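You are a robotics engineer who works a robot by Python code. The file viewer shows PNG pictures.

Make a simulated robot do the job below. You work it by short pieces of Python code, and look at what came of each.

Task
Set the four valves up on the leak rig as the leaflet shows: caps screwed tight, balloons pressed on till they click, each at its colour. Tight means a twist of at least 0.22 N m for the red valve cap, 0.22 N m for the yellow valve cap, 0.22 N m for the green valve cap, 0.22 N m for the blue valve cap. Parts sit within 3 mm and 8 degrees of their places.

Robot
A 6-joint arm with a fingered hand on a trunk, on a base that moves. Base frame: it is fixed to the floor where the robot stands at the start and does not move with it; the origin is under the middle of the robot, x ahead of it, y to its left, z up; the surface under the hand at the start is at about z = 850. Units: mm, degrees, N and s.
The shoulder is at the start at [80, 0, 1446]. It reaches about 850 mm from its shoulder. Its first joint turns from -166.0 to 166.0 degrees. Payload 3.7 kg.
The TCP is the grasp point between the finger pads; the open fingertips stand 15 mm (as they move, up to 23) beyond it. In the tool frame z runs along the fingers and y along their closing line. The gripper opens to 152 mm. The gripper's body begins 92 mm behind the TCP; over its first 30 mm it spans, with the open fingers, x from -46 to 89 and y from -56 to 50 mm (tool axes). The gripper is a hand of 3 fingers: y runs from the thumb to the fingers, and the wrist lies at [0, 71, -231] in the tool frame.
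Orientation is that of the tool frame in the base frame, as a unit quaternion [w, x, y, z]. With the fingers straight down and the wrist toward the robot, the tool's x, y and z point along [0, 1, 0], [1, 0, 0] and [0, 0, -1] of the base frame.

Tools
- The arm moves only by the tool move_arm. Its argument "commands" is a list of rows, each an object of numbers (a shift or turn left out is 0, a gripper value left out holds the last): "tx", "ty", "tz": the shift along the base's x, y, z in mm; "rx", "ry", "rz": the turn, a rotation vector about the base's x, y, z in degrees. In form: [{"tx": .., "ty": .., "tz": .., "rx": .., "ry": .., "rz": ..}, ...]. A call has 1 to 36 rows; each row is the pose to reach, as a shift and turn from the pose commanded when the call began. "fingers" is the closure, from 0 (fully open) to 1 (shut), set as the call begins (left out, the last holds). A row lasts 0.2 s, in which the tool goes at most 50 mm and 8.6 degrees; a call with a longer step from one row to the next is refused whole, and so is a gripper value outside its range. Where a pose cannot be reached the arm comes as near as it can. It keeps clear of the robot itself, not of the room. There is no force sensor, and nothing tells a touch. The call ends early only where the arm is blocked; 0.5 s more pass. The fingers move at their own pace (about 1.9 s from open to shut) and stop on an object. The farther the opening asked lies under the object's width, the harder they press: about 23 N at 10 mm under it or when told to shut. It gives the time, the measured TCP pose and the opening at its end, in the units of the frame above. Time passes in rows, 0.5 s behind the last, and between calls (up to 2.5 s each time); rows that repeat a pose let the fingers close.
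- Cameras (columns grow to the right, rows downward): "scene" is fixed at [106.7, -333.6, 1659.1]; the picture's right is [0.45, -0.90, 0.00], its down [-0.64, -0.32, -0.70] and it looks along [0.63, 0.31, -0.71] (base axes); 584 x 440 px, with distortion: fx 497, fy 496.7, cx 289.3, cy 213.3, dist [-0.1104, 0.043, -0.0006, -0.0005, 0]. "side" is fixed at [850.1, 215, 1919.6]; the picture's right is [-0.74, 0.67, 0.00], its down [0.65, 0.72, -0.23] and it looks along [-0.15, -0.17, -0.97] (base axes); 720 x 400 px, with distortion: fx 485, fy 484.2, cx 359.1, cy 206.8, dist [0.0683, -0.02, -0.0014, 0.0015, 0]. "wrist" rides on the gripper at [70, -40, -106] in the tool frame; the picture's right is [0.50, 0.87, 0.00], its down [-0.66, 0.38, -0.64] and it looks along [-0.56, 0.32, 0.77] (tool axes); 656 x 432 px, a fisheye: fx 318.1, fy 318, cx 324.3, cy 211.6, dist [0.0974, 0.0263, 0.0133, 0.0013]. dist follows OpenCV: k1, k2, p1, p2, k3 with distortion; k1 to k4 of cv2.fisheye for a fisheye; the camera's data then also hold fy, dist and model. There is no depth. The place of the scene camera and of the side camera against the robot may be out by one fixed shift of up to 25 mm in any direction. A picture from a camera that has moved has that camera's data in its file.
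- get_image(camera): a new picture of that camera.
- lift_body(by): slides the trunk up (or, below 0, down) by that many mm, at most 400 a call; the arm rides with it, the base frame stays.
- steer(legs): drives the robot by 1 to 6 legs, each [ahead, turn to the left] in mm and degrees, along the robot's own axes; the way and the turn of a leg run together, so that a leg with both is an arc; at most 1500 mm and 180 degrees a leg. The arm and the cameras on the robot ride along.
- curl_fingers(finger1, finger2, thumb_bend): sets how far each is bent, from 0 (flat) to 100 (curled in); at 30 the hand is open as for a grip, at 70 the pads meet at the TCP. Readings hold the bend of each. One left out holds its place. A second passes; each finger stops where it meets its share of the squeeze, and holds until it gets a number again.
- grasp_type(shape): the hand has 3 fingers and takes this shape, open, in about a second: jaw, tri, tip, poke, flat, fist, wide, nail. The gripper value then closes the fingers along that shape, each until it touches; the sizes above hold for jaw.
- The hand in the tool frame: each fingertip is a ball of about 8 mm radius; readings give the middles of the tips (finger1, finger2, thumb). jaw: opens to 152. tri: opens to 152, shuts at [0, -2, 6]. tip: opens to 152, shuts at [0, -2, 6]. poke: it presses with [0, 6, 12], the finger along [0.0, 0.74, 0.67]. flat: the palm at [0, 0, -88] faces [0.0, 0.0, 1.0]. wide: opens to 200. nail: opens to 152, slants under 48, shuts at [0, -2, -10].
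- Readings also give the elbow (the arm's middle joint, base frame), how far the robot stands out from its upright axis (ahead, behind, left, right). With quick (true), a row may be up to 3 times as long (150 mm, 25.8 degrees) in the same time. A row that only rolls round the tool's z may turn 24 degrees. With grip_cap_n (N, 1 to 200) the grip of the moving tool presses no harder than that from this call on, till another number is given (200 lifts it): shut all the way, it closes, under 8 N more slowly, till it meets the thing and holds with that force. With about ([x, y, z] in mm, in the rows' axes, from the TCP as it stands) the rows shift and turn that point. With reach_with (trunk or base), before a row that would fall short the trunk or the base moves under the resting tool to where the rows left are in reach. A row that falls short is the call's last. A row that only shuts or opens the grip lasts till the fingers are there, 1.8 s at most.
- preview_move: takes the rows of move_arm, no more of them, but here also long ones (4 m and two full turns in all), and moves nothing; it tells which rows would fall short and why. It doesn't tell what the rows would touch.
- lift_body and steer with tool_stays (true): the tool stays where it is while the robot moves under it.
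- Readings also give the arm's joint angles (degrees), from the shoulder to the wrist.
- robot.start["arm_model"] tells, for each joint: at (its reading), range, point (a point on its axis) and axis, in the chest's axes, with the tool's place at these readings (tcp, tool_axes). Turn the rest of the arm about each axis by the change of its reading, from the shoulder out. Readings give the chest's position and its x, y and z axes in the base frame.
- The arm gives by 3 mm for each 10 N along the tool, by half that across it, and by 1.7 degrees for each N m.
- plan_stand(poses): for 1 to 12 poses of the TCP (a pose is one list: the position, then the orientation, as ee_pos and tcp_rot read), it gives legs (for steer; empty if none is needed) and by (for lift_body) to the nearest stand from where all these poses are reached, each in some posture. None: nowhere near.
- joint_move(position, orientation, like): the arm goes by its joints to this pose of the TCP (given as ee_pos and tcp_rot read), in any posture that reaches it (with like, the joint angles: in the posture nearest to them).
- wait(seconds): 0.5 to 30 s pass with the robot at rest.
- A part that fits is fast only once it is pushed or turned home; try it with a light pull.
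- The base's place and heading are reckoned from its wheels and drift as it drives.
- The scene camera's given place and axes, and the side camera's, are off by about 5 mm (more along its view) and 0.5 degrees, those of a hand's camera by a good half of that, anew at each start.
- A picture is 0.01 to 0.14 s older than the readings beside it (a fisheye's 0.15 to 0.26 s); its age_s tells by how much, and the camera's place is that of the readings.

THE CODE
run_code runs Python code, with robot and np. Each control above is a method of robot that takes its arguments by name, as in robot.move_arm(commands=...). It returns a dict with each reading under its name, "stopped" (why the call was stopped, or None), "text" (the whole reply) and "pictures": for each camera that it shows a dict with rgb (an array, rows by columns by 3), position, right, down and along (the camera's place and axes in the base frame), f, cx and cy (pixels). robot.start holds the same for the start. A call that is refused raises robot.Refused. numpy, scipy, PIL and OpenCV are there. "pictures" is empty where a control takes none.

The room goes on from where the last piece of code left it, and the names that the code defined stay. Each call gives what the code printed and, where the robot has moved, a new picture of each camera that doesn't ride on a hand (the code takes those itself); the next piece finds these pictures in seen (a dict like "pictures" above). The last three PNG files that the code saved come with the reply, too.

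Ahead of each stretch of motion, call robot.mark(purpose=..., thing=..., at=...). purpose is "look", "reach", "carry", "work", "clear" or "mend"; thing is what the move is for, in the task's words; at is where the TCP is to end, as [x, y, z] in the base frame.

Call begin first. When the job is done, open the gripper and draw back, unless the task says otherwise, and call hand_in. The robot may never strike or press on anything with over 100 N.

Request:
begin()

```text
The code runs in /workdir/runs/start0.
t: 0.0
ee_pos: [533.4, -71.0, 922.4]
tcp_rot: [0.0, 0.708, 0.707, 0.0]
opening: 151.8
shape: jaw
bend: [30.0, 30.0, 30.0]
fingertips: [[73.1, 41.9, 5.9], [-73.2, 41.6, 6.1], [0.4, -84.3, 6.5]]
joint angles: [7.7, 49.9, 0.0, 25.7, -5.5, -115.2, -8.2]
elbow: [363.0, -38.5, 1252.7]
trunk travel left (down, up): [-806.0, 34.0]
robot x, y, heading: [-0.3, 2.0, -0.1]
stands out: [658.0, 268.0, 304.0, 304.0]
chest position: [1.1, -0.2, 1445.9]
chest axes: [[1.0, 0.0, 0.0], [0.0, 1.0, 0.0], [0.0, 0.0, 1.0]]
at 0 s; pictures: scene, side
```

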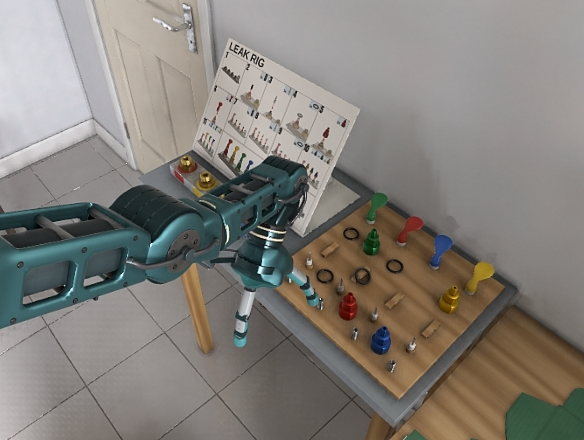

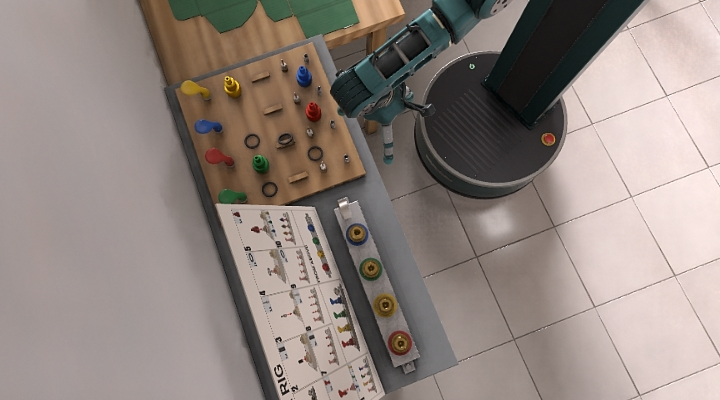

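```python
from PIL import Image
import cv2, json
print(robot.start.keys())
for k,v in robot.start.items():
    if k not in ('pictures',): print(k, v)
for c in ['scene','side','wrist']:
    r=robot.get_image(camera=c)
    p=r['pictures'][c]
    print(c,{k:v for k,v in p.items() if k!='rgb'})
    im=Image.fromarray(p['rgb'])
    im=im.resize((im.width*2,im.height*2),Image.LANCZOS); im.save(f'{c}.png')
```

```text
dict_keys(['stopped', 'text', 't', 'ee_pos', 'tcp_rot', 'opening', 'shape', 'bend', 'fingertips', 'joint angles', 'elbow', 'trunk travel left (down, up)', 'robot x, y, heading', 'stands out', 'chest position', 'chest axes', 'pictures', 'arm_model'])
stopped None
text t: 0.0
ee_pos: [533.4, -71.0, 922.4]
tcp_rot: [0.0, 0.708, 0.707, 0.0]
opening: 151.8
shape: jaw
bend: [30.0, 30.0, 30.0]
fingertips: [[73.1, 41.9, 5.9], [-73.2, 41.6, 6.1], [0.4, -84.3, 6.5]]
joint angles: [7.7, 49.9, 0.0, 25.7, -5.5, -115.2, -8.2]
elbow: [363.0, -38.5, 1252.7]
trunk travel left (down, up): [-806.0, 34.0]
robot x, y, heading: [-0.3, 2.0, -0.1]
stands out: [658.0, 268.0, 304.0, 304.0]
chest position: [1.1, -0.2, 1445.9]
chest axes: [[1.0, 0.0, 0.0], [0.0, 1.0, 0.0], [0.0, 0.0, 1.0]]
t 0.0
ee_pos [533.4, -71.0, 922.4]
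tcp_rot [0.0, 0.708, 0.707, 0.0]
opening 151.8
shape jaw
bend [30.0, 30.0, 30.0]
fingertips [[73.1, 41.9, 5.9], [-73.2, 41.6, 6.1], [0.4, -84.3, 6.5]]
joint angles [7.7, 49.9, 0.0, 25.7, -5.5, -115.2, -8.2]
elbow [363.0, -38.5, 1252.7]
trunk travel left (down, up) [-806.0, 34.0]
robot x, y, heading [-0.3, 2.0, -0.1]
stands out [658.0, 268.0, 304.0, 304.0]
chest position [1.1, -0.2, 1445.9]
chest axes [[1.0, 0.0, 0.0], [0.0, 1.0, 0.0], [0.0, 0.0, 1.0]]
arm_model {'at': [7.68, 49.85, 0.0, 25.67, -5.45, -115.17, -8.22], 'range': [[-164.0, 164.0], [-66.0, 124.0], [0.0, 0.0], [2.0, 147.0], [-164.0, 164.0], [-115.0, 55.0], [-172.0, 172.0]], 'point': [[79.9, 0.0, 98.3], [79.9, 0.0, 0.1], [157.5, -10.4, -66.0], [360.9, -37.9, -193.2], [432.6, -47.5, -248.1], [603.3, -70.6, -292.6], [558.3, -70.6, -346.2]], 'axis': [[0.0, 0.0, -1.0], [-0.1337, -0.991, 0.0], [0.0, 0.0, 0.0], [-0.1337, -0.991, 0.0], [0.9595, -0.1295, -0.25], [-0.1096, -0.9897, 0.092], [-0.6428, -0.0001, -0.7661]], 'slides': [False, False, False, False, False, False, False], 'tcp': [532.6, -70.6, -523.1], 'tool_axes': [[0.0, 1.0, -0.0001], [1.0, 0.0, 0.0], [0.0, -0.0001, -1.0]]}
scene {'position': array([ 106.7, -333.6, 1659.1]), 'right': array([ 0.4456, -0.8953,  0.    ]), 'down': array([-0.636 , -0.3165, -0.7038]), 'along': array([ 0.6301,  0.3136, -0.7104]), 'f': 497.0, 'cx': 289.3, 'cy': 213.3, 'fy': 496.7, 'dist': array([-0.1104,  0.043 , -0.0006, -0.0005,  0.    ]), 'model': 'radial', 'age_s': 0.101}
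side {'position': array([ 850.1,  215. , 1919.6]), 'right': array([-0.7439,  0.6683,  0.    ]), 'down': array([ 0.6507,  0.7242, -0.2283]), 'along': array([-0.1526, -0.1698, -0.9736]), 'f': 485.0, 'cx': 359.1, 'cy': 206.8, 'fy': 484.2, 'dist': array([ 0.0683, -0.02  , -0.0014,  0.0015,  0.    ]), 'model': 'radial', 'age_s': 0.085}
wrist {'position': array([ 4.9160e+02, -1.0000e+00,  1.0297e+03]), 'right': array([ 0.8655,  0.5009, -0.    ]), 'down': array([ 0.3835, -0.6626,  0.6435]), 'along': array([ 0.3223, -0.5569, -0.7655]), 'f': 318.1, 'cx': 324.3, 'cy': 211.6, 'fy': 318.0, 'dist': array([0.0974, 0.0263, 0.0133, 0.0013]), 'model': 'fisheye', 'age_s': 0.227}
at 0 s; pictures: scene.png, side.png, wrist.png
```

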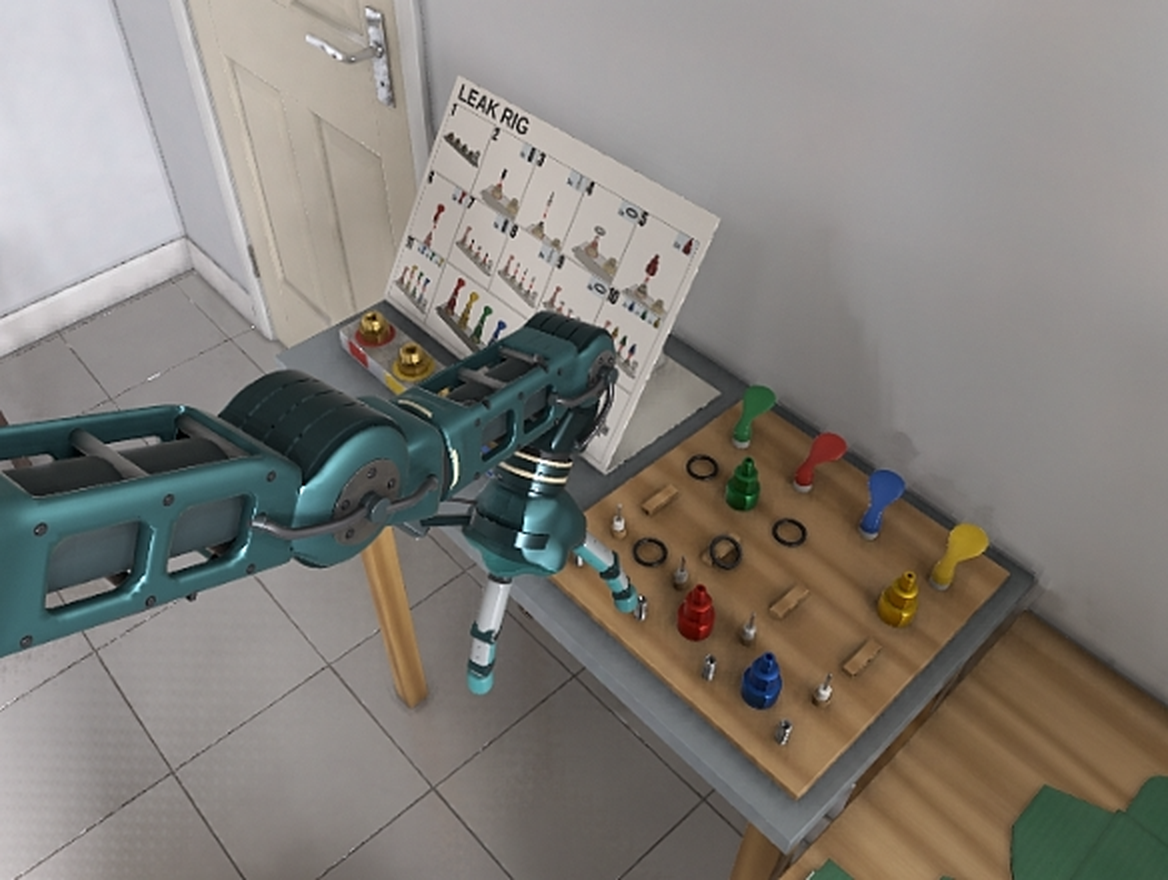

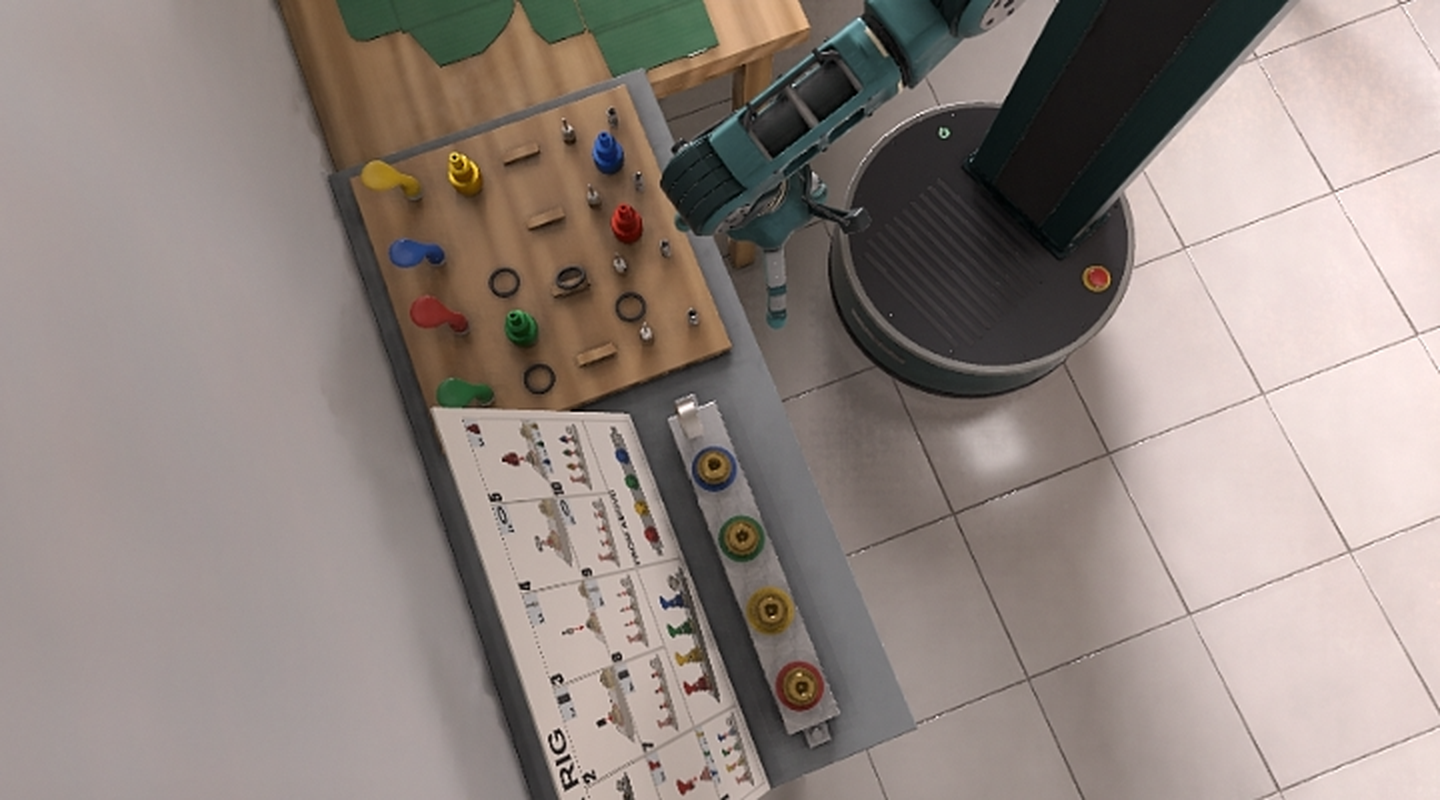

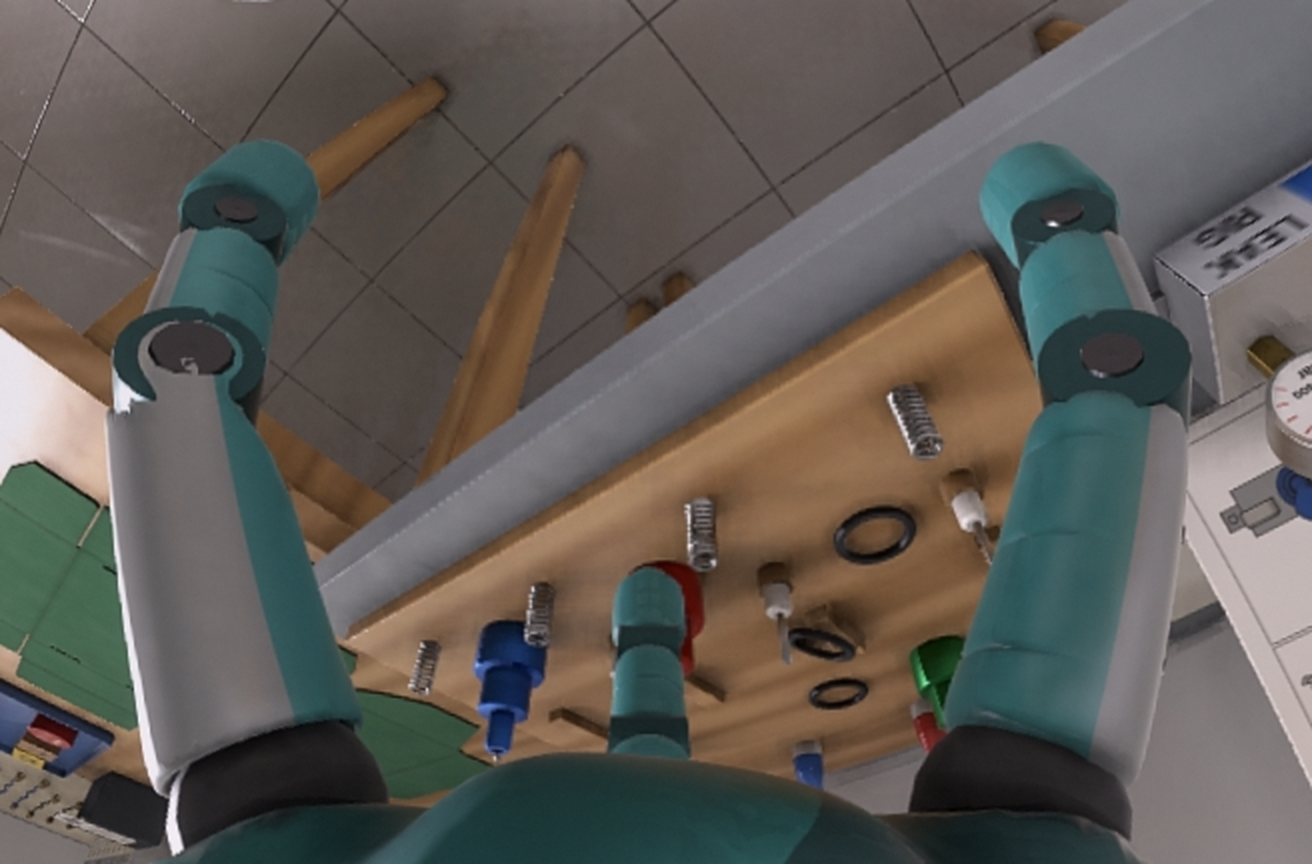

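```python
lib = r'''
import numpy as np, cv2
from PIL import Image, ImageDraw
from scipy.spatial.transform import Rotation as Rot
def K_of(p): return np.array([[p['f'],0,p['cx']],[0,p.get('fy',p['f']),p['cy']],[0,0,1.]])
def Rc(p):
    R=np.array([p['right'],p['down'],p['along']],float)
    u,s,vt=np.linalg.svd(R); return u@vt
def proj(p,P):
    P=np.atleast_2d(np.array(P,float))
    Q=(P-np.array(p['position']))@Rc(p).T
    if p['model']=='fisheye':
        r=np.hypot(Q[:,0],Q[:,1]); th=np.arctan2(r,Q[:,2]); k=p['dist']
        td=th*(1+k[0]*th**2+k[1]*th**4+k[2]*th**6+k[3]*th**8)
        s=td/np.maximum(r,1e-9)
        return np.stack([p['f']*Q[:,0]*s+p['cx'],p['fy']*Q[:,1]*s+p['cy']],1)
    x=Q[:,0]/Q[:,2]; y=Q[:,1]/Q[:,2]; k1,k2,p1,p2,k3=p['dist']; r2=x*x+y*y
    g=1+k1*r2+k2*r2**2+k3*r2**3
    xd=x*g+2*p1*x*y+p2*(r2+2*x*x); yd=y*g+p1*(r2+2*y*y)+2*p2*x*y
    return np.stack([p['f']*xd+p['cx'],p['fy']*yd+p['cy']],1)
def ray(p,uv):
    uv=np.array(uv,float).reshape(-1,2)
    if p['model']=='fisheye':
        x=(uv[:,0]-p['cx'])/p['f']; y=(uv[:,1]-p['cy'])/p['fy']; td=np.hypot(x,y); th=td.copy(); k=p['dist']
        for i in range(30):
            f=th*(1+k[0]*th**2+k[1]*th**4+k[2]*th**6+k[3]*th**8)-td
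            th-=f/(1+3*k[0]*th**2+5*k[1]*th**4+7*k[2]*th**6+9*k[3]*th**8)
        s=np.sin(th)/np.maximum(td,1e-9)
        d=np.stack([x*s,y*s,np.cos(th)],1)
    else:
        n=cv2.undistortPoints(uv.reshape(-1,1,2),K_of(p),np.array(p['dist'],float)).reshape(-1,2)
        d=np.c_[n,np.ones(len(n))]; d/=np.linalg.norm(d,axis=1)[:,None]
    d=d@Rc(p)
    return d[0] if len(d)==1 else d
def onz(p,uv,z):
    d=np.atleast_2d(ray(p,uv)); o=np.array(p['position'],float)
    P=o+d*((z-o[2])/d[:,2])[:,None]
    return P[0] if len(P)==1 else P
def tri(obs):
    A=np.zeros((3,3)); b=np.zeros(3); L=[]
    for p,uv in obs:
        d=ray(p,uv); M=np.eye(3)-np.outer(d,d); o=np.array(p['position'],float); A+=M; b+=M@o; L.append((M,o))
    X=np.linalg.solve(A,b)
    return X,[round(float(np.linalg.norm(M@(X-o))),2) for M,o in L]
def crop(p,box,s,name=None,grid=0,pts=None,gamma=1.0):
    a=p['rgb'] if isinstance(p,dict) else p
    if gamma!=1.0: a=(255*(a/255.)**gamma).astype(np.uint8)
    im=Image.fromarray(a).crop(box); im=im.resize((int(im.width*s),int(im.height*s)),Image.BICUBIC)
    d=ImageDraw.Draw(im)
    if grid:
        for x in range((box[0]//grid+1)*grid,box[2],grid):
            X=(x-box[0]+.5)*s; d.line([X,0,X,8],fill=(255,255,0)); d.text((X+2,8),str(x),fill=(255,255,0))
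            for y in range((box[1]//grid+1)*grid,box[3],grid):
                Y=(y-box[1]+.5)*s; d.line([X-2,Y,X+2,Y],fill=(0,255,255)); d.line([X,Y-2,X,Y+2],fill=(0,255,255))
        for y in range((box[1]//grid+1)*grid,box[3],grid):
            Y=(y-box[1]+.5)*s; d.line([0,Y,8,Y],fill=(255,255,0)); d.text((10,Y-5),str(y),fill=(255,255,0))
    if pts is not None:
        for u,v in np.atleast_2d(pts):
            X=(u-box[0]+.5)*s; Y=(v-box[1]+.5)*s; d.ellipse([X-1.5,Y-1.5,X+1.5,Y+1.5],fill=(255,0,255))
    if name: im.save(name)
    return im
def plane_img(p,o,ex,ey,w,h,s):
    xs,ys=np.meshgrid(np.arange(int(w*s))/s,np.arange(int(h*s))/s)
    P=np.array(o)+xs.reshape(-1,1)*np.array(ex)+ys.reshape(-1,1)*np.array(ey)
    uv=proj(p,P).astype(np.float32).reshape(xs.shape+(2,))
    return cv2.remap(p['rgb'],uv[...,0],uv[...,1],cv2.INTER_CUBIC)
'''
open('lib.py','w').write(lib); exec(lib)
S0=robot.get_image(camera='scene')['pictures']['scene']; D0=robot.get_image(camera='side')['pictures']['side']; W0=robot.get_image(camera='wrist')['pictures']['wrist']
crop(S0,(180,30,370,240),6,'a.png',grid=20)
crop(D0,(205,190,470,400),5,'b.png',grid=20)
crop(D0,(165,30,375,215),6,'c.png',grid=20)
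```

```text
at 0 s; pictures: a.png, b.png, c.png
```

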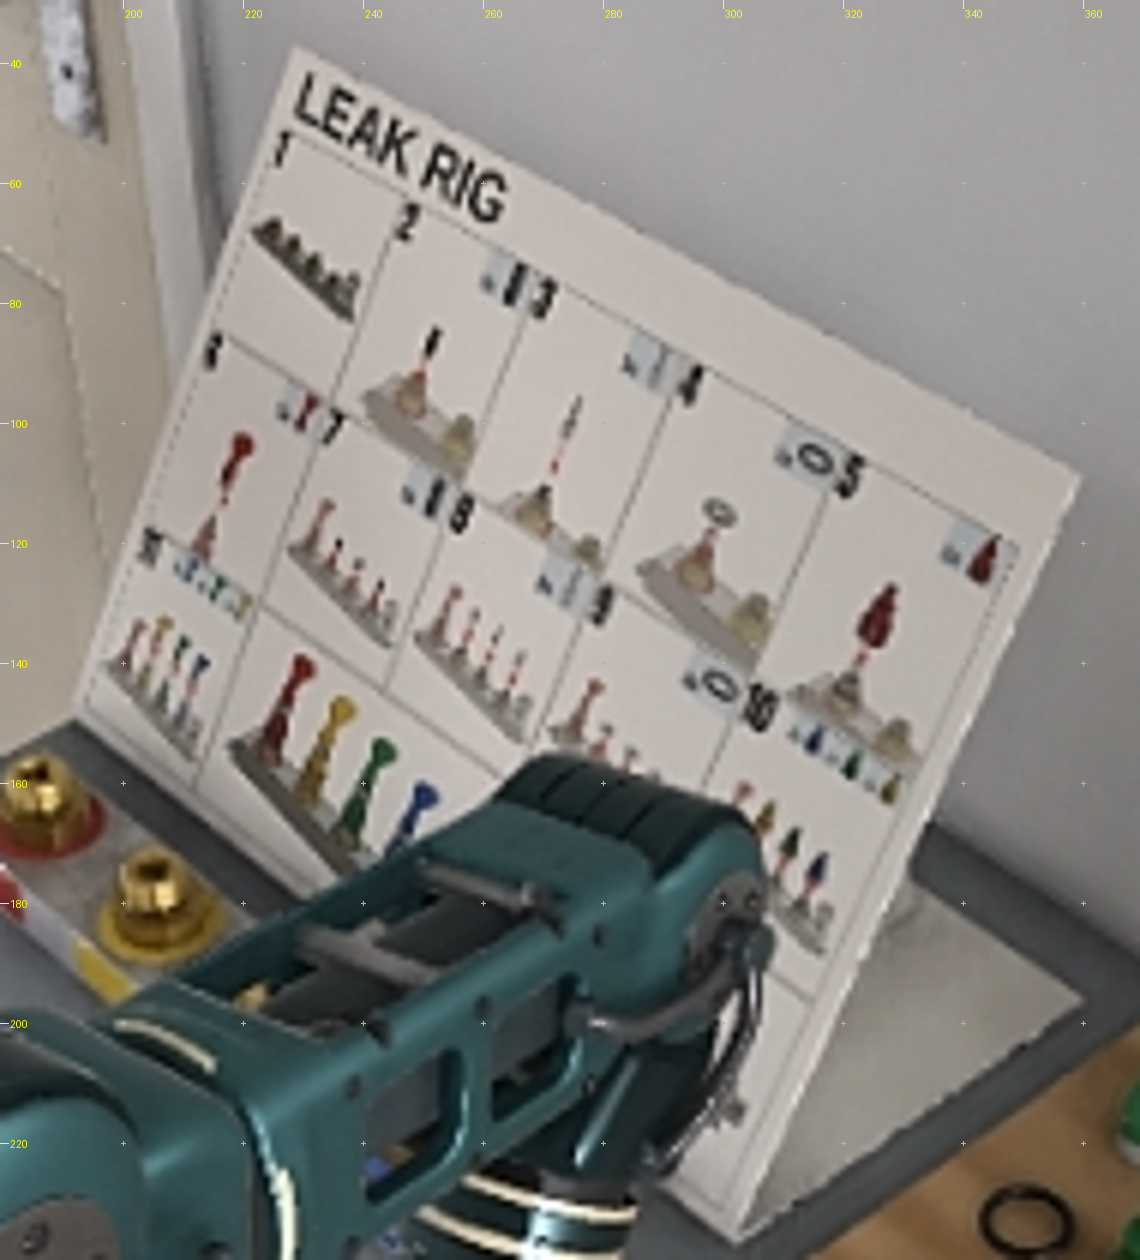

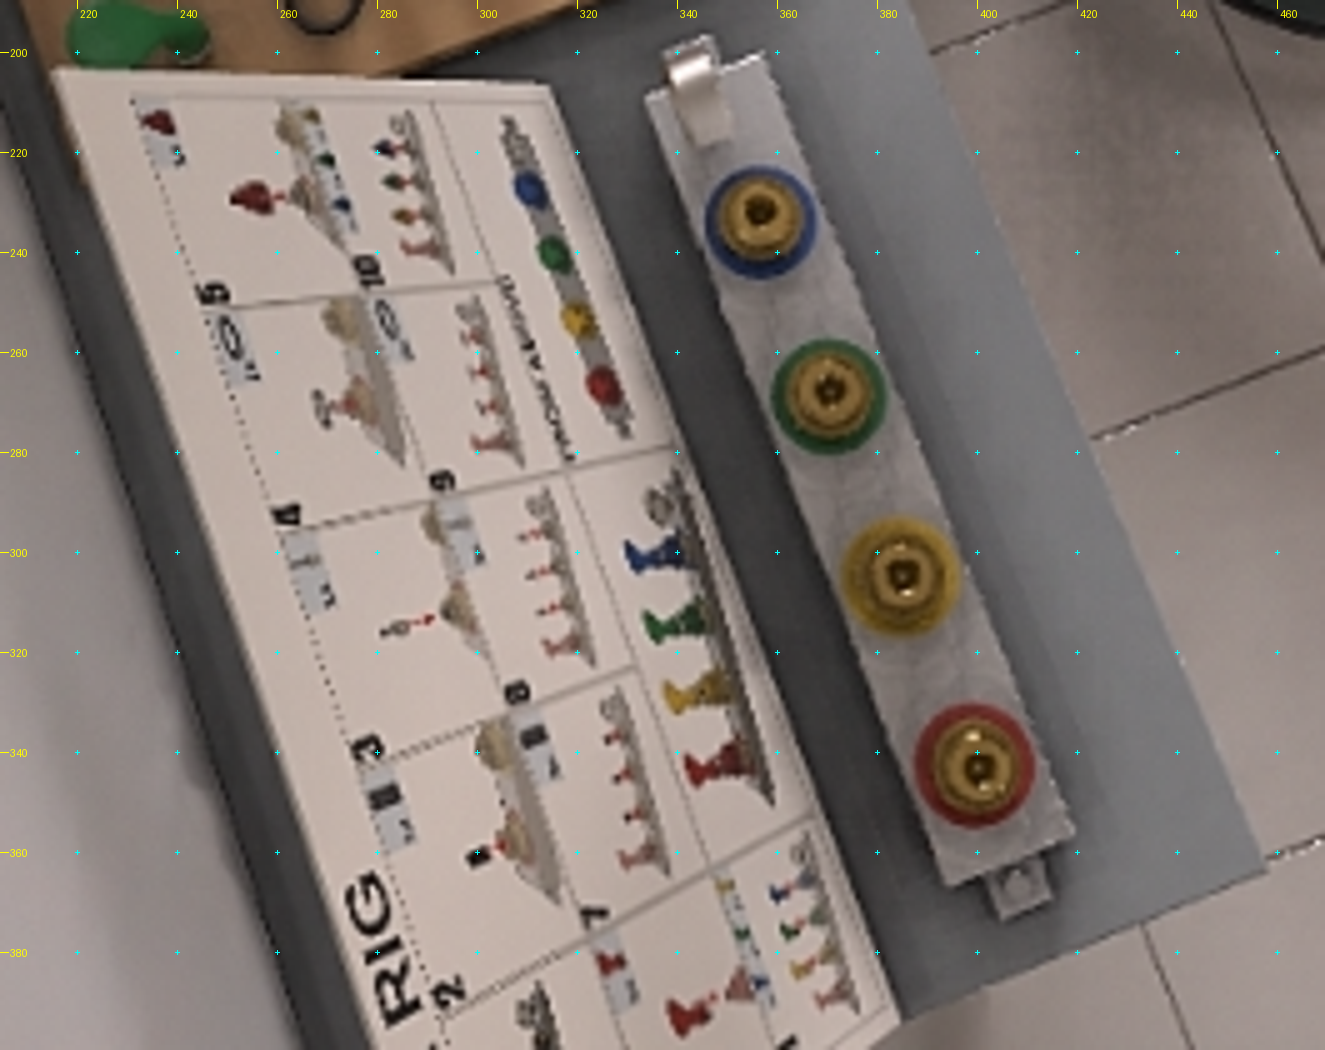

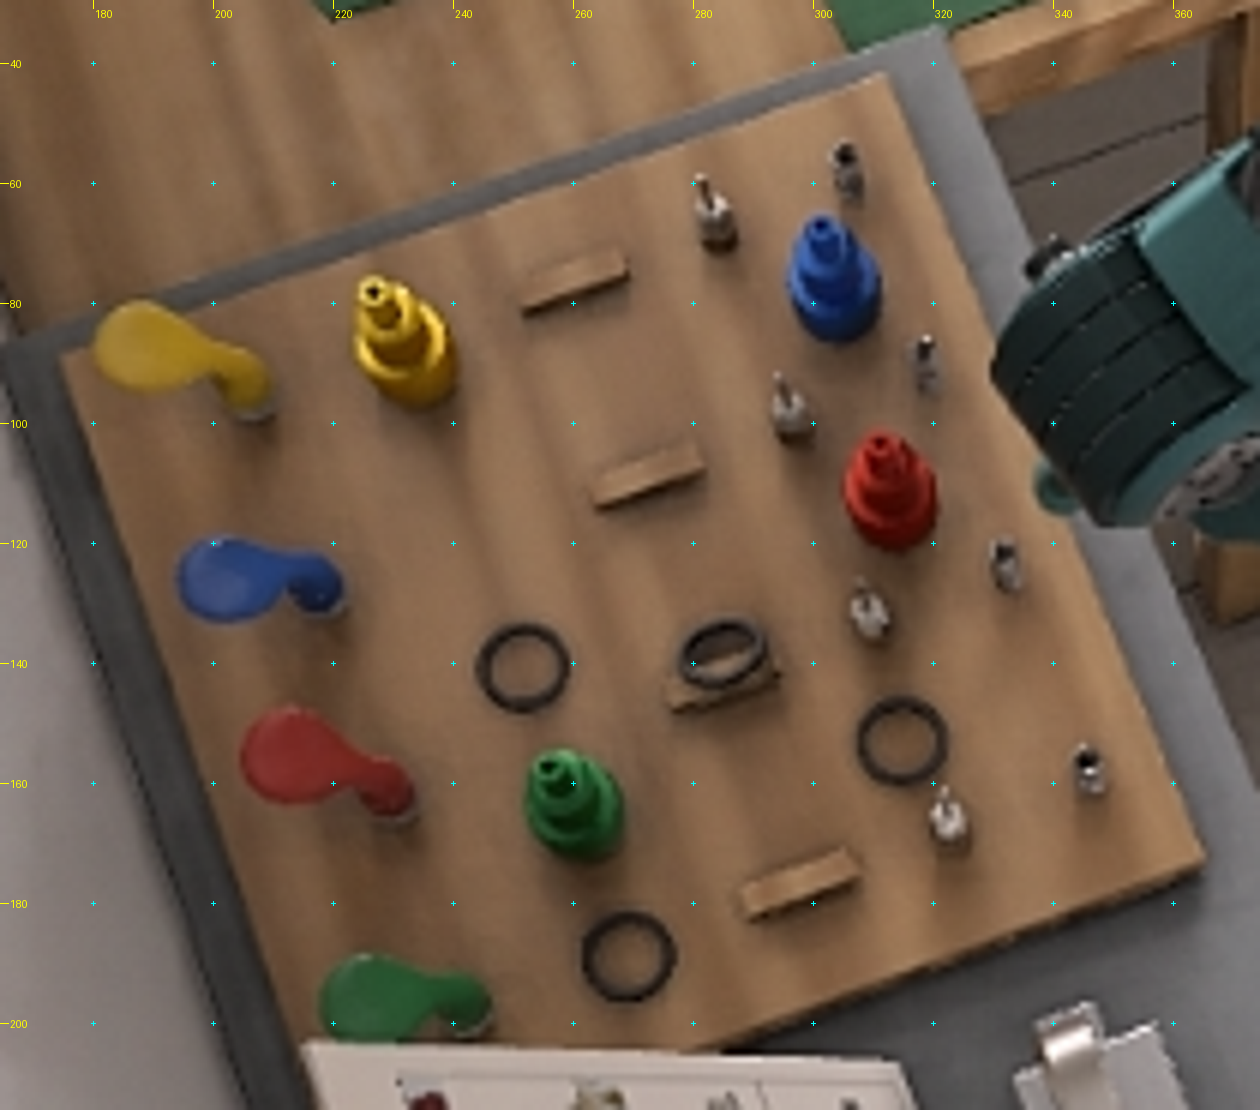

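```python
crop(S0,(275,180,520,410),5,'a.png',grid=20)
crop(W0,(160,110,656,410),2.8,'b.png',grid=20)
crop(W0,(330,170,510,370),6,'c.png',grid=20)
```

```text
at 0 s; pictures: a.png, b.png, c.png
```

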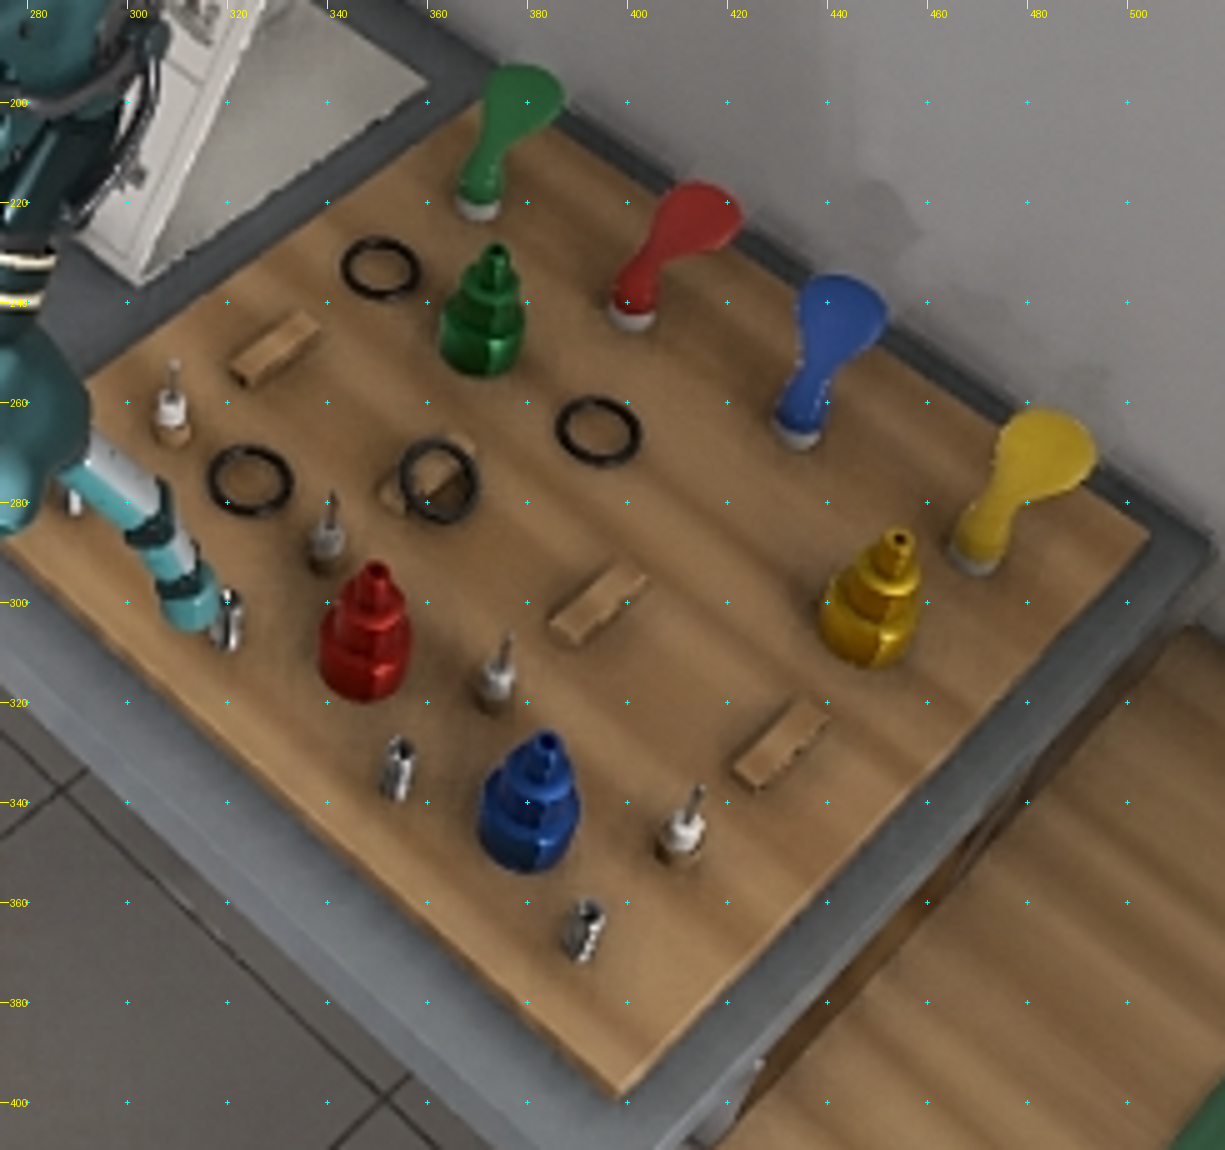

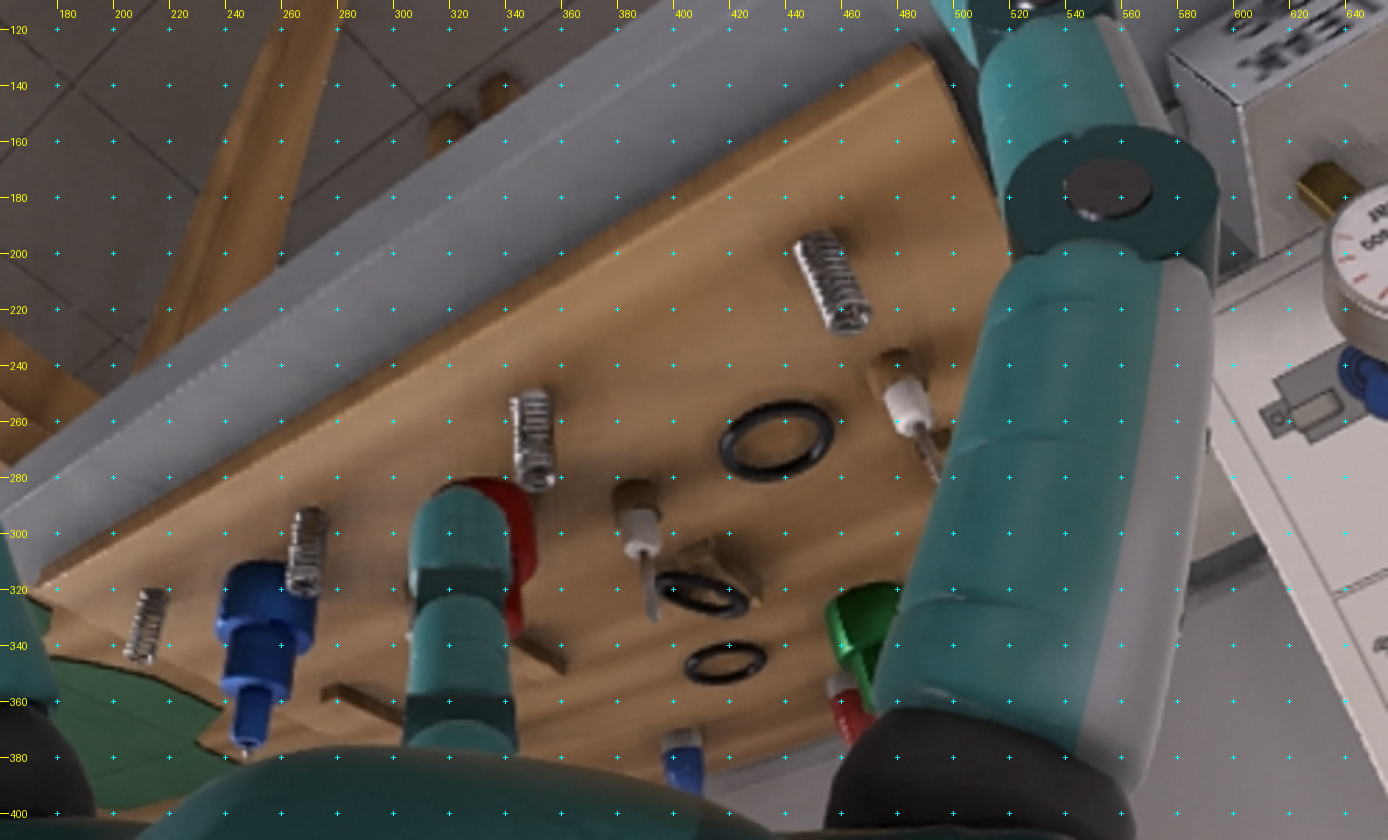

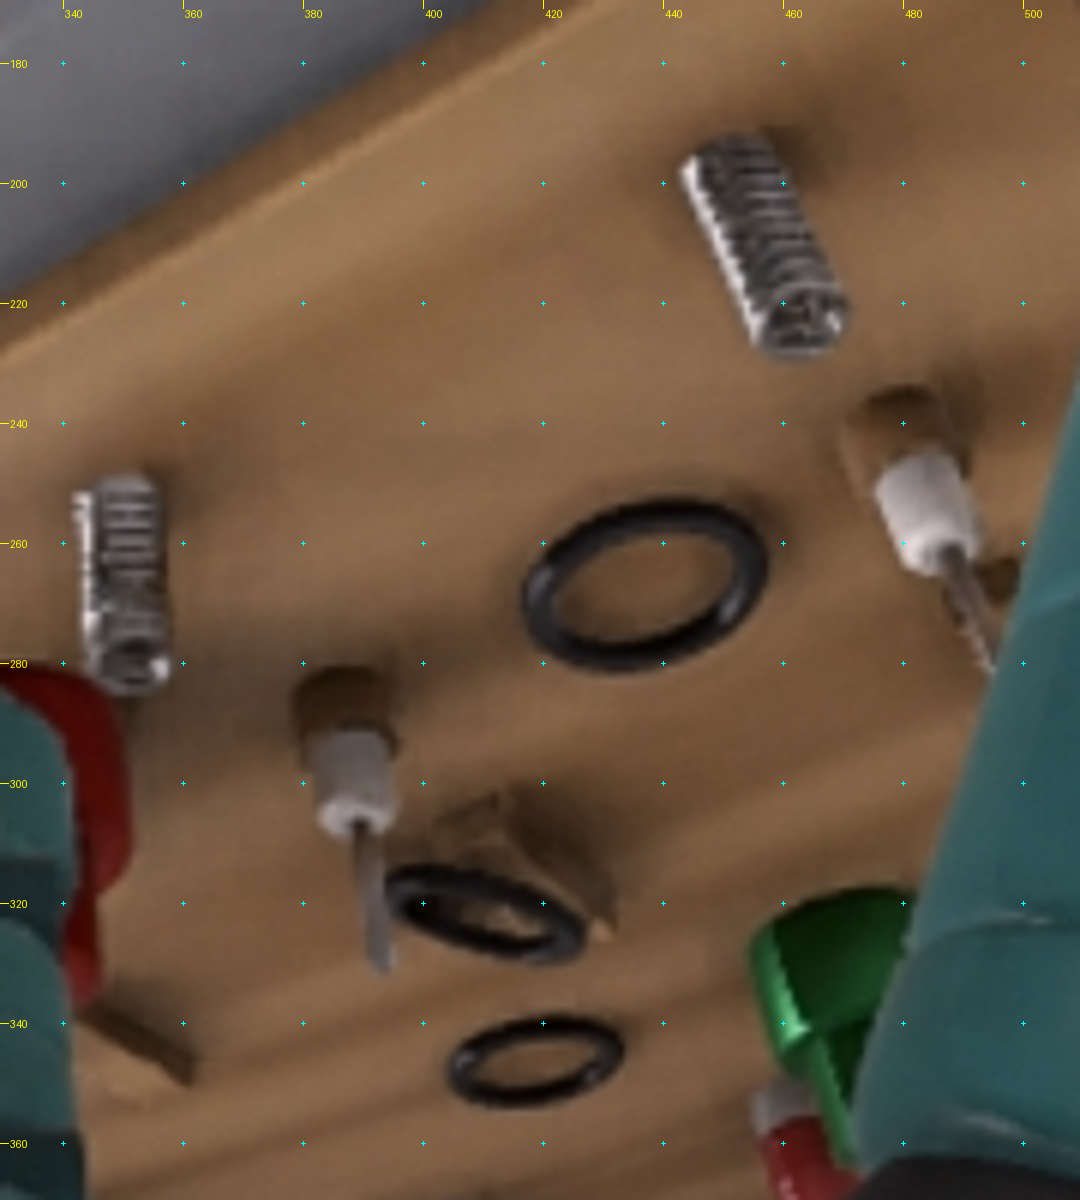

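```python
np.set_printoptions(precision=1,suppress=True,linewidth=160)
F={
'tray_nr':[(S0,(398.5,398.1)),(D0,(311.8,41.7)),(W0,(173.8,319.5))],
'tray_fr':[(S0,(504.5,286.5)),(D0,(174.5,89.0))],
'tray_nl':[(D0,(365.3,172.5)),(W0,(492.4,130.9))],
'capY':[(S0,(454.3,287.3)),(D0,(226.7,78.0))],
'capB':[(S0,(383.9,327.7)),(D0,(301.5,67.7))],
'capR':[(S0,(349.7,293.7)),(D0,(311.5,103.8))],
'capG':[(S0,(373.9,229.9)),(D0,(256.3,157.5))],
'ringA':[(S0,(350.7,233.1)),(D0,(269.3,188.8))],
'ringB':[(S0,(394.1,265.7)),(D0,(251.7,140.7)),(W0,(418.7,346.3))],
'ringC':[(S0,(324.5,275.5)),(D0,(314.8,153.0)),(W0,(437.0,267.0))],
'ringD':[(S0,(362.3,275.7)),(D0,(285.0,138.5)),(W0,(410.2,321.8))],
'S4':[(S0,(392.5,361.3)),(D0,(305.3,55.0))],
'S3':[(S0,(354.9,328.7)),(D0,(318.7,87.0))],
'S2':[(S0,(320.3,299.1)),(D0,(331.8,121.0)),(W0,(350.8,280.0))],
'S1':[(D0,(345.7,155.7)),(W0,(462.8,222.8))],
'seatR':[(S0,(186.3,158.2)),(D0,(400.5,342.3))],
'seatY':[(S0,(205.3,173.8)),(D0,(385.2,304.3))],
'leaf_tr':[(S0,(359.5,108.8)),(D0,(215.5,203.3))],
'leaf_br':[(S0,(302,236.3)),(D0,(314,206.5))],
'leaf_bl':[(S0,(191,149)),(D0,(384,393.5))],
}
for k,o in F.items():
    print(k,*tri(o[:2]), '|', tri(o) if len(o)>2 else '')
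for k,uv in dict(G=(370.5,267.5),B=(356.3,231.5)).items(): print(k,onz(D0,uv,910))
```

```text
tray_nr [ 499.4 -341.3  875.4] [1.97, 1.97] | (array([ 499.4, -342.3,  864.9]), [4.36, 5.98, 5.48])
tray_fr [ 816.1 -462.4  869.6] [2.54, 2.54] | 
tray_nl [619.8 -18.3 860.9] [1.72, 1.72] | 
capY [ 716.7 -367.5  932.8] [2.33, 2.33] | 
capB [ 578.2 -278.1  934.1] [0.86, 0.86] | 
capR [ 618.1 -199.2  933.2] [0.07, 0.07] | 
capG [ 786.2 -184.9  930.9] [0.12, 0.12] | 
ringA [ 807.6 -131.7  874.6] [0.03, 0.03] | 
ringB [ 764.3 -244.7  874.5] [1.24, 1.24] | (array([ 764.6, -246. ,  866.7]), [4.96, 2.99, 4.79])
ringC [ 677.4 -127.4  875.8] [0.06, 0.06] | (array([ 676.8, -127.7,  867.6]), [5.48, 2.4, 5.42])
ringD [ 705.8 -196.3  881.7] [0.49, 0.49] | (array([ 705.6, -197.2,  874.4]), [4.83, 2.36, 4.72])
S4 [ 542.4 -311.   904. ] [1.44, 1.44] | 
S3 [ 572.4 -230.5  905.5] [0.59, 0.59] | 
S2 [ 604.1 -149.9  903.3] [0.3, 0.3] | (array([ 602.9, -149.9,  894.4]), [5.99, 3.3, 6.38])
S1 [632.3 -70.9 887.1] [1.83, 1.83] | 
seatR [818.9 297.9 917.3] [3.37, 3.37] | 
seatY [790.9 224.3 918. ] [2.5, 2.5] | 
leaf_tr [ 901.1  -90.7 1120.7] [0.03, 0.03] | 
leaf_br [759.9 -37.7 865.1] [1.16, 1.16] | 
leaf_bl [909.5 354.1 862.3] [1.81, 1.81] | 
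G [760.9 151.1 910. ]
B [732.2  74.9 910. ]
at 0 s; pictures: none, as the robot has not moved
```

```python
lib2=r'''
from scipy.optimize import least_squares
AM=robot.start['arm_model']
def q2R(q): return Rot.from_quat([q[1],q[2],q[3],q[0]]).as_matrix()
def R2q(R):
    x=Rot.from_matrix(R).as_quat(); return [float(x[3]),float(x[0]),float(x[1]),float(x[2])]
R0=np.array([[0,1,0],[1,0,0],[0,0,-1.]]).T
def Rz(a): return Rot.from_euler('z',a,degrees=True).as_matrix()
def Ryaw(a): return Rz(a)@R0
def fk(j):
    p=np.array(AM['tcp'],float); R=np.array(AM['tool_axes'],float).T
    for i in range(6,-1,-1):
        if i==2: continue
        ax=np.array(AM['axis'][i]); ax=ax/np.linalg.norm(ax); pt=np.array(AM['point'][i])
        Q=Rot.from_rotvec(ax*np.radians(j[i]-AM['at'][i])).as_matrix()
        p=pt+Q@(p-pt); R=Q@R
    return p,R
# analytic IK, elbow-down, in chest frame
_sh=np.array(AM['point'][1]); _el=np.array(AM['point'][3]); _wr=np.array(AM['point'][5])
L1=np.linalg.norm(_el-_sh); L2=np.linalg.norm(_wr-_el)
_a1=np.degrees(np.arccos(-(_el-_sh)[2]/L1))-AM['at'][1]; _a2=np.degrees(np.arccos(-(_wr-_el)[2]/L2))-AM['at'][1]-AM['at'][3]
_Rt=np.array(AM['tool_axes'],float).T; _wt=_Rt.T@(_wr-np.array(AM['tcp'])); _a7=_Rt.T@np.array(AM['axis'][6])
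def ik(p,R):
    w=np.array(p)+R@_wt-_sh; r=np.hypot(w[0],w[1]); d=np.linalg.norm(w)
    if d>L1+L2-0.01: return None
    j1=-np.degrees(np.arctan2(w[1],w[0])); g=np.degrees(np.arctan2(r,-w[2]))
    A=np.degrees(np.arccos((L1**2+d*d-L2**2)/(2*L1*d))); B=np.degrees(np.arccos((L2**2+d*d-L1**2)/(2*L2*d)))
    j2=g-A-_a1; be=g+B-_a2; j4=be-j2
    er=np.array([w[0],w[1],0])/r; f=er*np.sin(np.radians(be))+np.array([0,0,-np.cos(np.radians(be))])
    n=np.cross(er,[0,0,1.])
    a7=R@_a7; a7/=np.linalg.norm(a7)
    j6=-np.degrees(np.arccos(f@a7)); a6=np.cross(a7,f); a6/=np.linalg.norm(a6)
    j5=np.degrees(np.arctan2(np.cross(n,a6)@f,n@a6))
    _,Rr=fk([j1,j2,0,j4,j5,j6,0]); v=Rot.from_matrix(R@Rr.T).as_rotvec(); j7=np.degrees(v@a7)
    return np.array([j1,j2,0,j4,j5,j6,j7])
RNG=np.array(AM['range'])
def margin(j):
    if j is None: return -99
    m=np.minimum(j-RNG[:,0],RNG[:,1]-j); m[2]=99; return m.min()
def ikw(P,R,base,zs):
    c=np.array([base[0],base[1],zs]); Q=Rz(base[2]).T
    return ik(Q@(np.array(P)-c),Q@R)
'''
open('lib2.py','w').write(lib2); exec(lib2)
print(ik(AM['tcp'],R0),AM['at'],L1,L2,_wt,_a7)
r=robot.start; Rt=q2R(r['tcp_rot']); tips=np.array(r['ee_pos'])+np.array(r['fingertips'])@Rt.T
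print(tips); 
print(proj(S0,tips),proj(D0,tips),proj(W0,tips))
a=crop(S0,(225,270,335,360),6,None,grid=10,pts=proj(S0,tips)); b=crop(D0,(325,85,435,175),6,None,grid=10,pts=proj(D0,tips))
im=Image.new('RGB',(1320,540)); im.paste(a,(0,0)); im.paste(b,(660,0)); im.save('a.png')
crop(W0,(0,0,656,432),2,'b.png',grid=20,pts=proj(W0,tips))
```

```text
[   7.7   49.9    0.    25.7   -5.5 -115.2   -8.2] [7.68, 49.85, 0.0, 25.67, -5.45, -115.17, -8.22] 343.165120605227 264.0216089641149 [  -0.    70.7 -230.5] [-0.  -0.6  0.8]
[[ 575.4    2.   916.5]
 [ 574.9 -144.3  916.3]
 [ 449.1  -70.5  915.9]]
[[240.4 276.4]
 [311.2 305.9]
 [239.8 345.5]] [[387.7 159. ]
 [343.2 112.2]
 [407.3 100. ]] [[512.5 103.1]
 [324.8 298.6]
 [141.9 100.8]]
at 0 s; pictures: a.png, b.png
```

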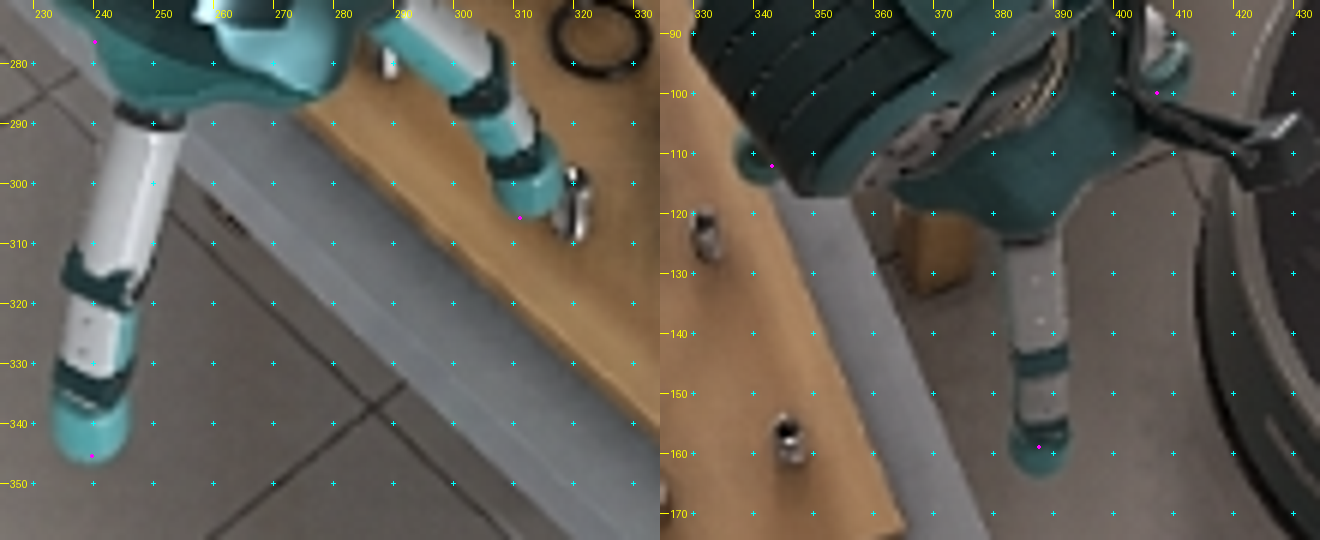

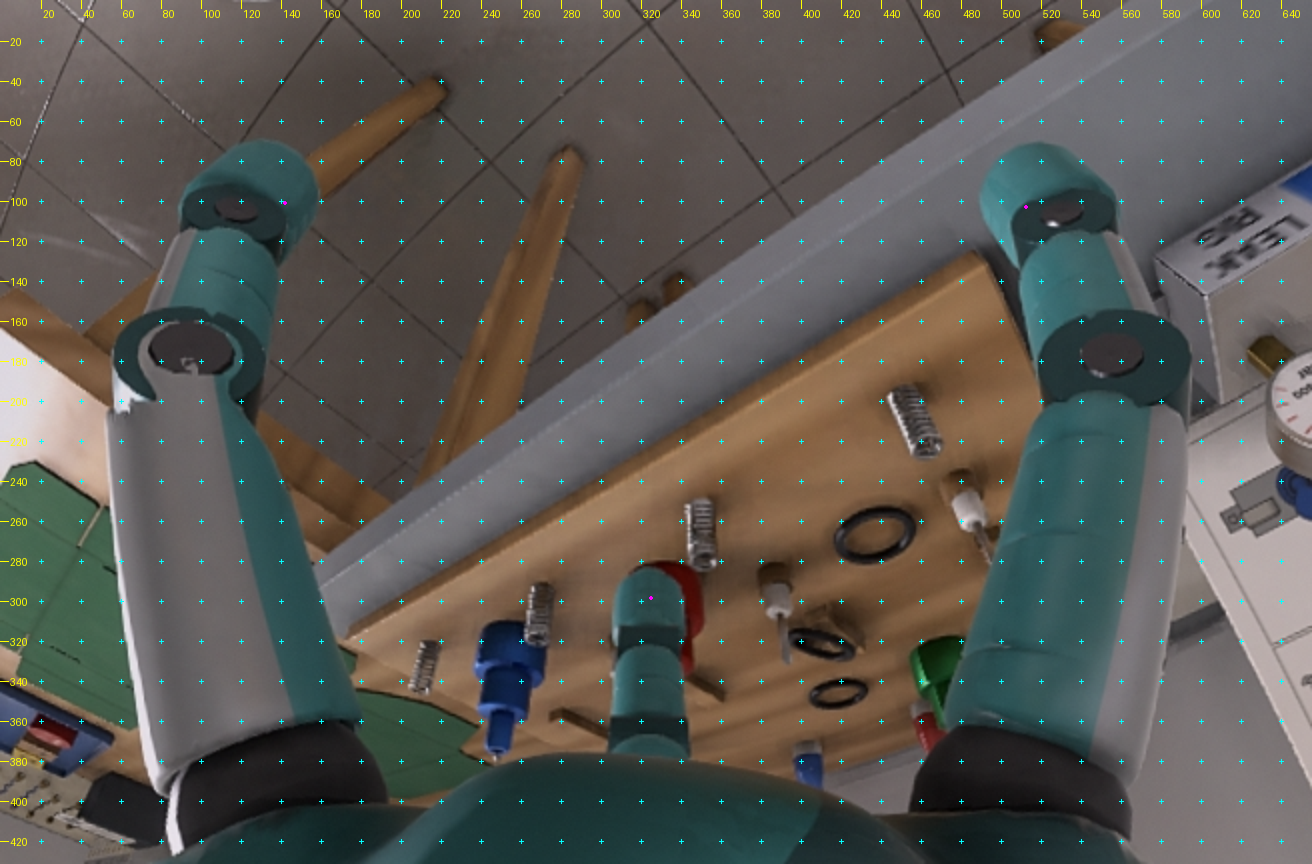

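```python
def shifted(p,d):
    q=dict(p); q['position']=np.array(p['position'])+np.array(d); return q
S1=shifted(S0,[0,0,-16]); D1=shifted(D0,[0,0,-16])
def sc(X,Y): return (275+X/5-.5,180+Y/5-.5)
def sd(X,Y): return (165+X/6-.5,30+Y/6-.5)
M={}
for k,o in F.items():
    oo=[(S1 if p is S0 else D1 if p is D0 else p,uv) for p,uv in o]; M[k],e=tri(oo); print(k,M[k],e)
for k,(a,b) in dict(P1=((175,362),(945,790)),P2=((332,492),(862,580)),P3=((510,633),(779,375)),P4=((700,788),(703,177)),
   bG=((478,208),(468,1015)),bR=((632,318),(394,805)),bB=((798,435),(322,595)),bY=((972,562),(250,402)),
   hG=((524,100),(375,997)),hR=((697,220),(293,755)),hB=((840,315),(228,580)),hY=((1045,455),(143,346))).items():
    M[k],e=tri([(S1,sc(*a)),(D1,sd(*b))]); print(k,M[k],e)
M['seatG']=onz(D1,(370.5,267.5),902); M['seatB']=onz(D1,(356.3,231.5),902)
print(M['seatG'],M['seatB'])
print('table corners',onz(D1,[(457.5,364),(321,33.5),(165,87)],850))
print('base',onz(D1,[(415,124),(567,120),(490,51),(495,187)],200))
print('legs', tri([(S1,(207,350)),(S1,(207,350))]) if 0 else onz(S1,(207,350),0), onz(W0,(217,45),0), onz(W0,(283,77),0))
```

```text
tray_nr [ 498.8 -341.3  859.6] [1.76, 2.29, 0.99]
tray_fr [ 816.1 -462.4  853.6] [2.54, 2.54]
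tray_nl [622.5 -17.2 856.7] [0.21, 0.21]
capY [ 716.7 -367.5  916.8] [2.33, 2.33]
capB [ 578.2 -278.1  918.1] [0.86, 0.86]
capR [ 618.1 -199.2  917.2] [0.07, 0.07]
capG [ 786.2 -184.9  914.9] [0.12, 0.12]
ringA [ 807.6 -131.7  858.6] [0.03, 0.03]
ringB [ 763.1 -245.1  861.2] [1.99, 1.97, 2.08]
ringC [ 676.8 -128.   860.5] [0.46, 0.98, 1.28]
ringD [ 704.8 -196.9  868.3] [1.25, 1.85, 2.04]
S4 [ 542.4 -311.   888. ] [1.44, 1.44]
S3 [ 572.4 -230.5  889.5] [0.59, 0.59]
S2 [ 603.  -150.6  887. ] [1.3, 1.23, 2.18]
S1 [634.6 -69.6 884.4] [0.54, 0.54]
seatR [818.9 297.9 901.3] [3.37, 3.37]
seatY [790.9 224.3 902. ] [2.5, 2.5]
leaf_tr [ 901.1  -90.7 1104.7] [0.03, 0.03]
leaf_br [759.9 -37.7 849.1] [1.16, 1.16]
leaf_bl [909.5 354.1 846.3] [1.81, 1.81]
P1 [685.4 -89.1 903.2] [0.41, 0.41]
P2 [ 654.5 -169.2  903.4] [0.8, 0.8]
P3 [ 624.4 -250.7  903.7] [1.28, 1.28]
P4 [ 593.4 -330.9  903.3] [1.53, 1.53]
bG [ 866.1 -155.6  852.3] [0.26, 0.26]
bR [ 835.  -237.4  851.8] [0.89, 0.89]
bB [ 802.4 -319.4  854.4] [1.74, 1.74]
bY [ 772.8 -400.   852.3] [2.88, 2.88]
hG [ 885.3 -163.5  905.5] [0.5, 0.5]
hR [ 850.5 -252.4  905.1] [1.59, 1.59]
hB [ 826.1 -320.   904.9] [2.27, 2.27]
hY [ 791.8 -411.2  905.2] [3.81, 3.81]
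[761.6 151.6 902. ] [733.1  76.  902. ]
table corners [[ 757.   413.8  850. ]
 [ 466.3 -349.9  850. ]
 [ 830.3 -485.9  850. ]]
base [[ 214.4 -179.5  200. ]
 [-210.7  186.7  200. ]
 [-203.3 -204.3  200. ]
 [ 168.2  191.8  200. ]]
legs [792.7 346.9   0. ] [ 293.5 -328.8    0. ] [ 525.4 -325.6    0. ]
at 0 s; pictures: none, as the robot has not moved
```

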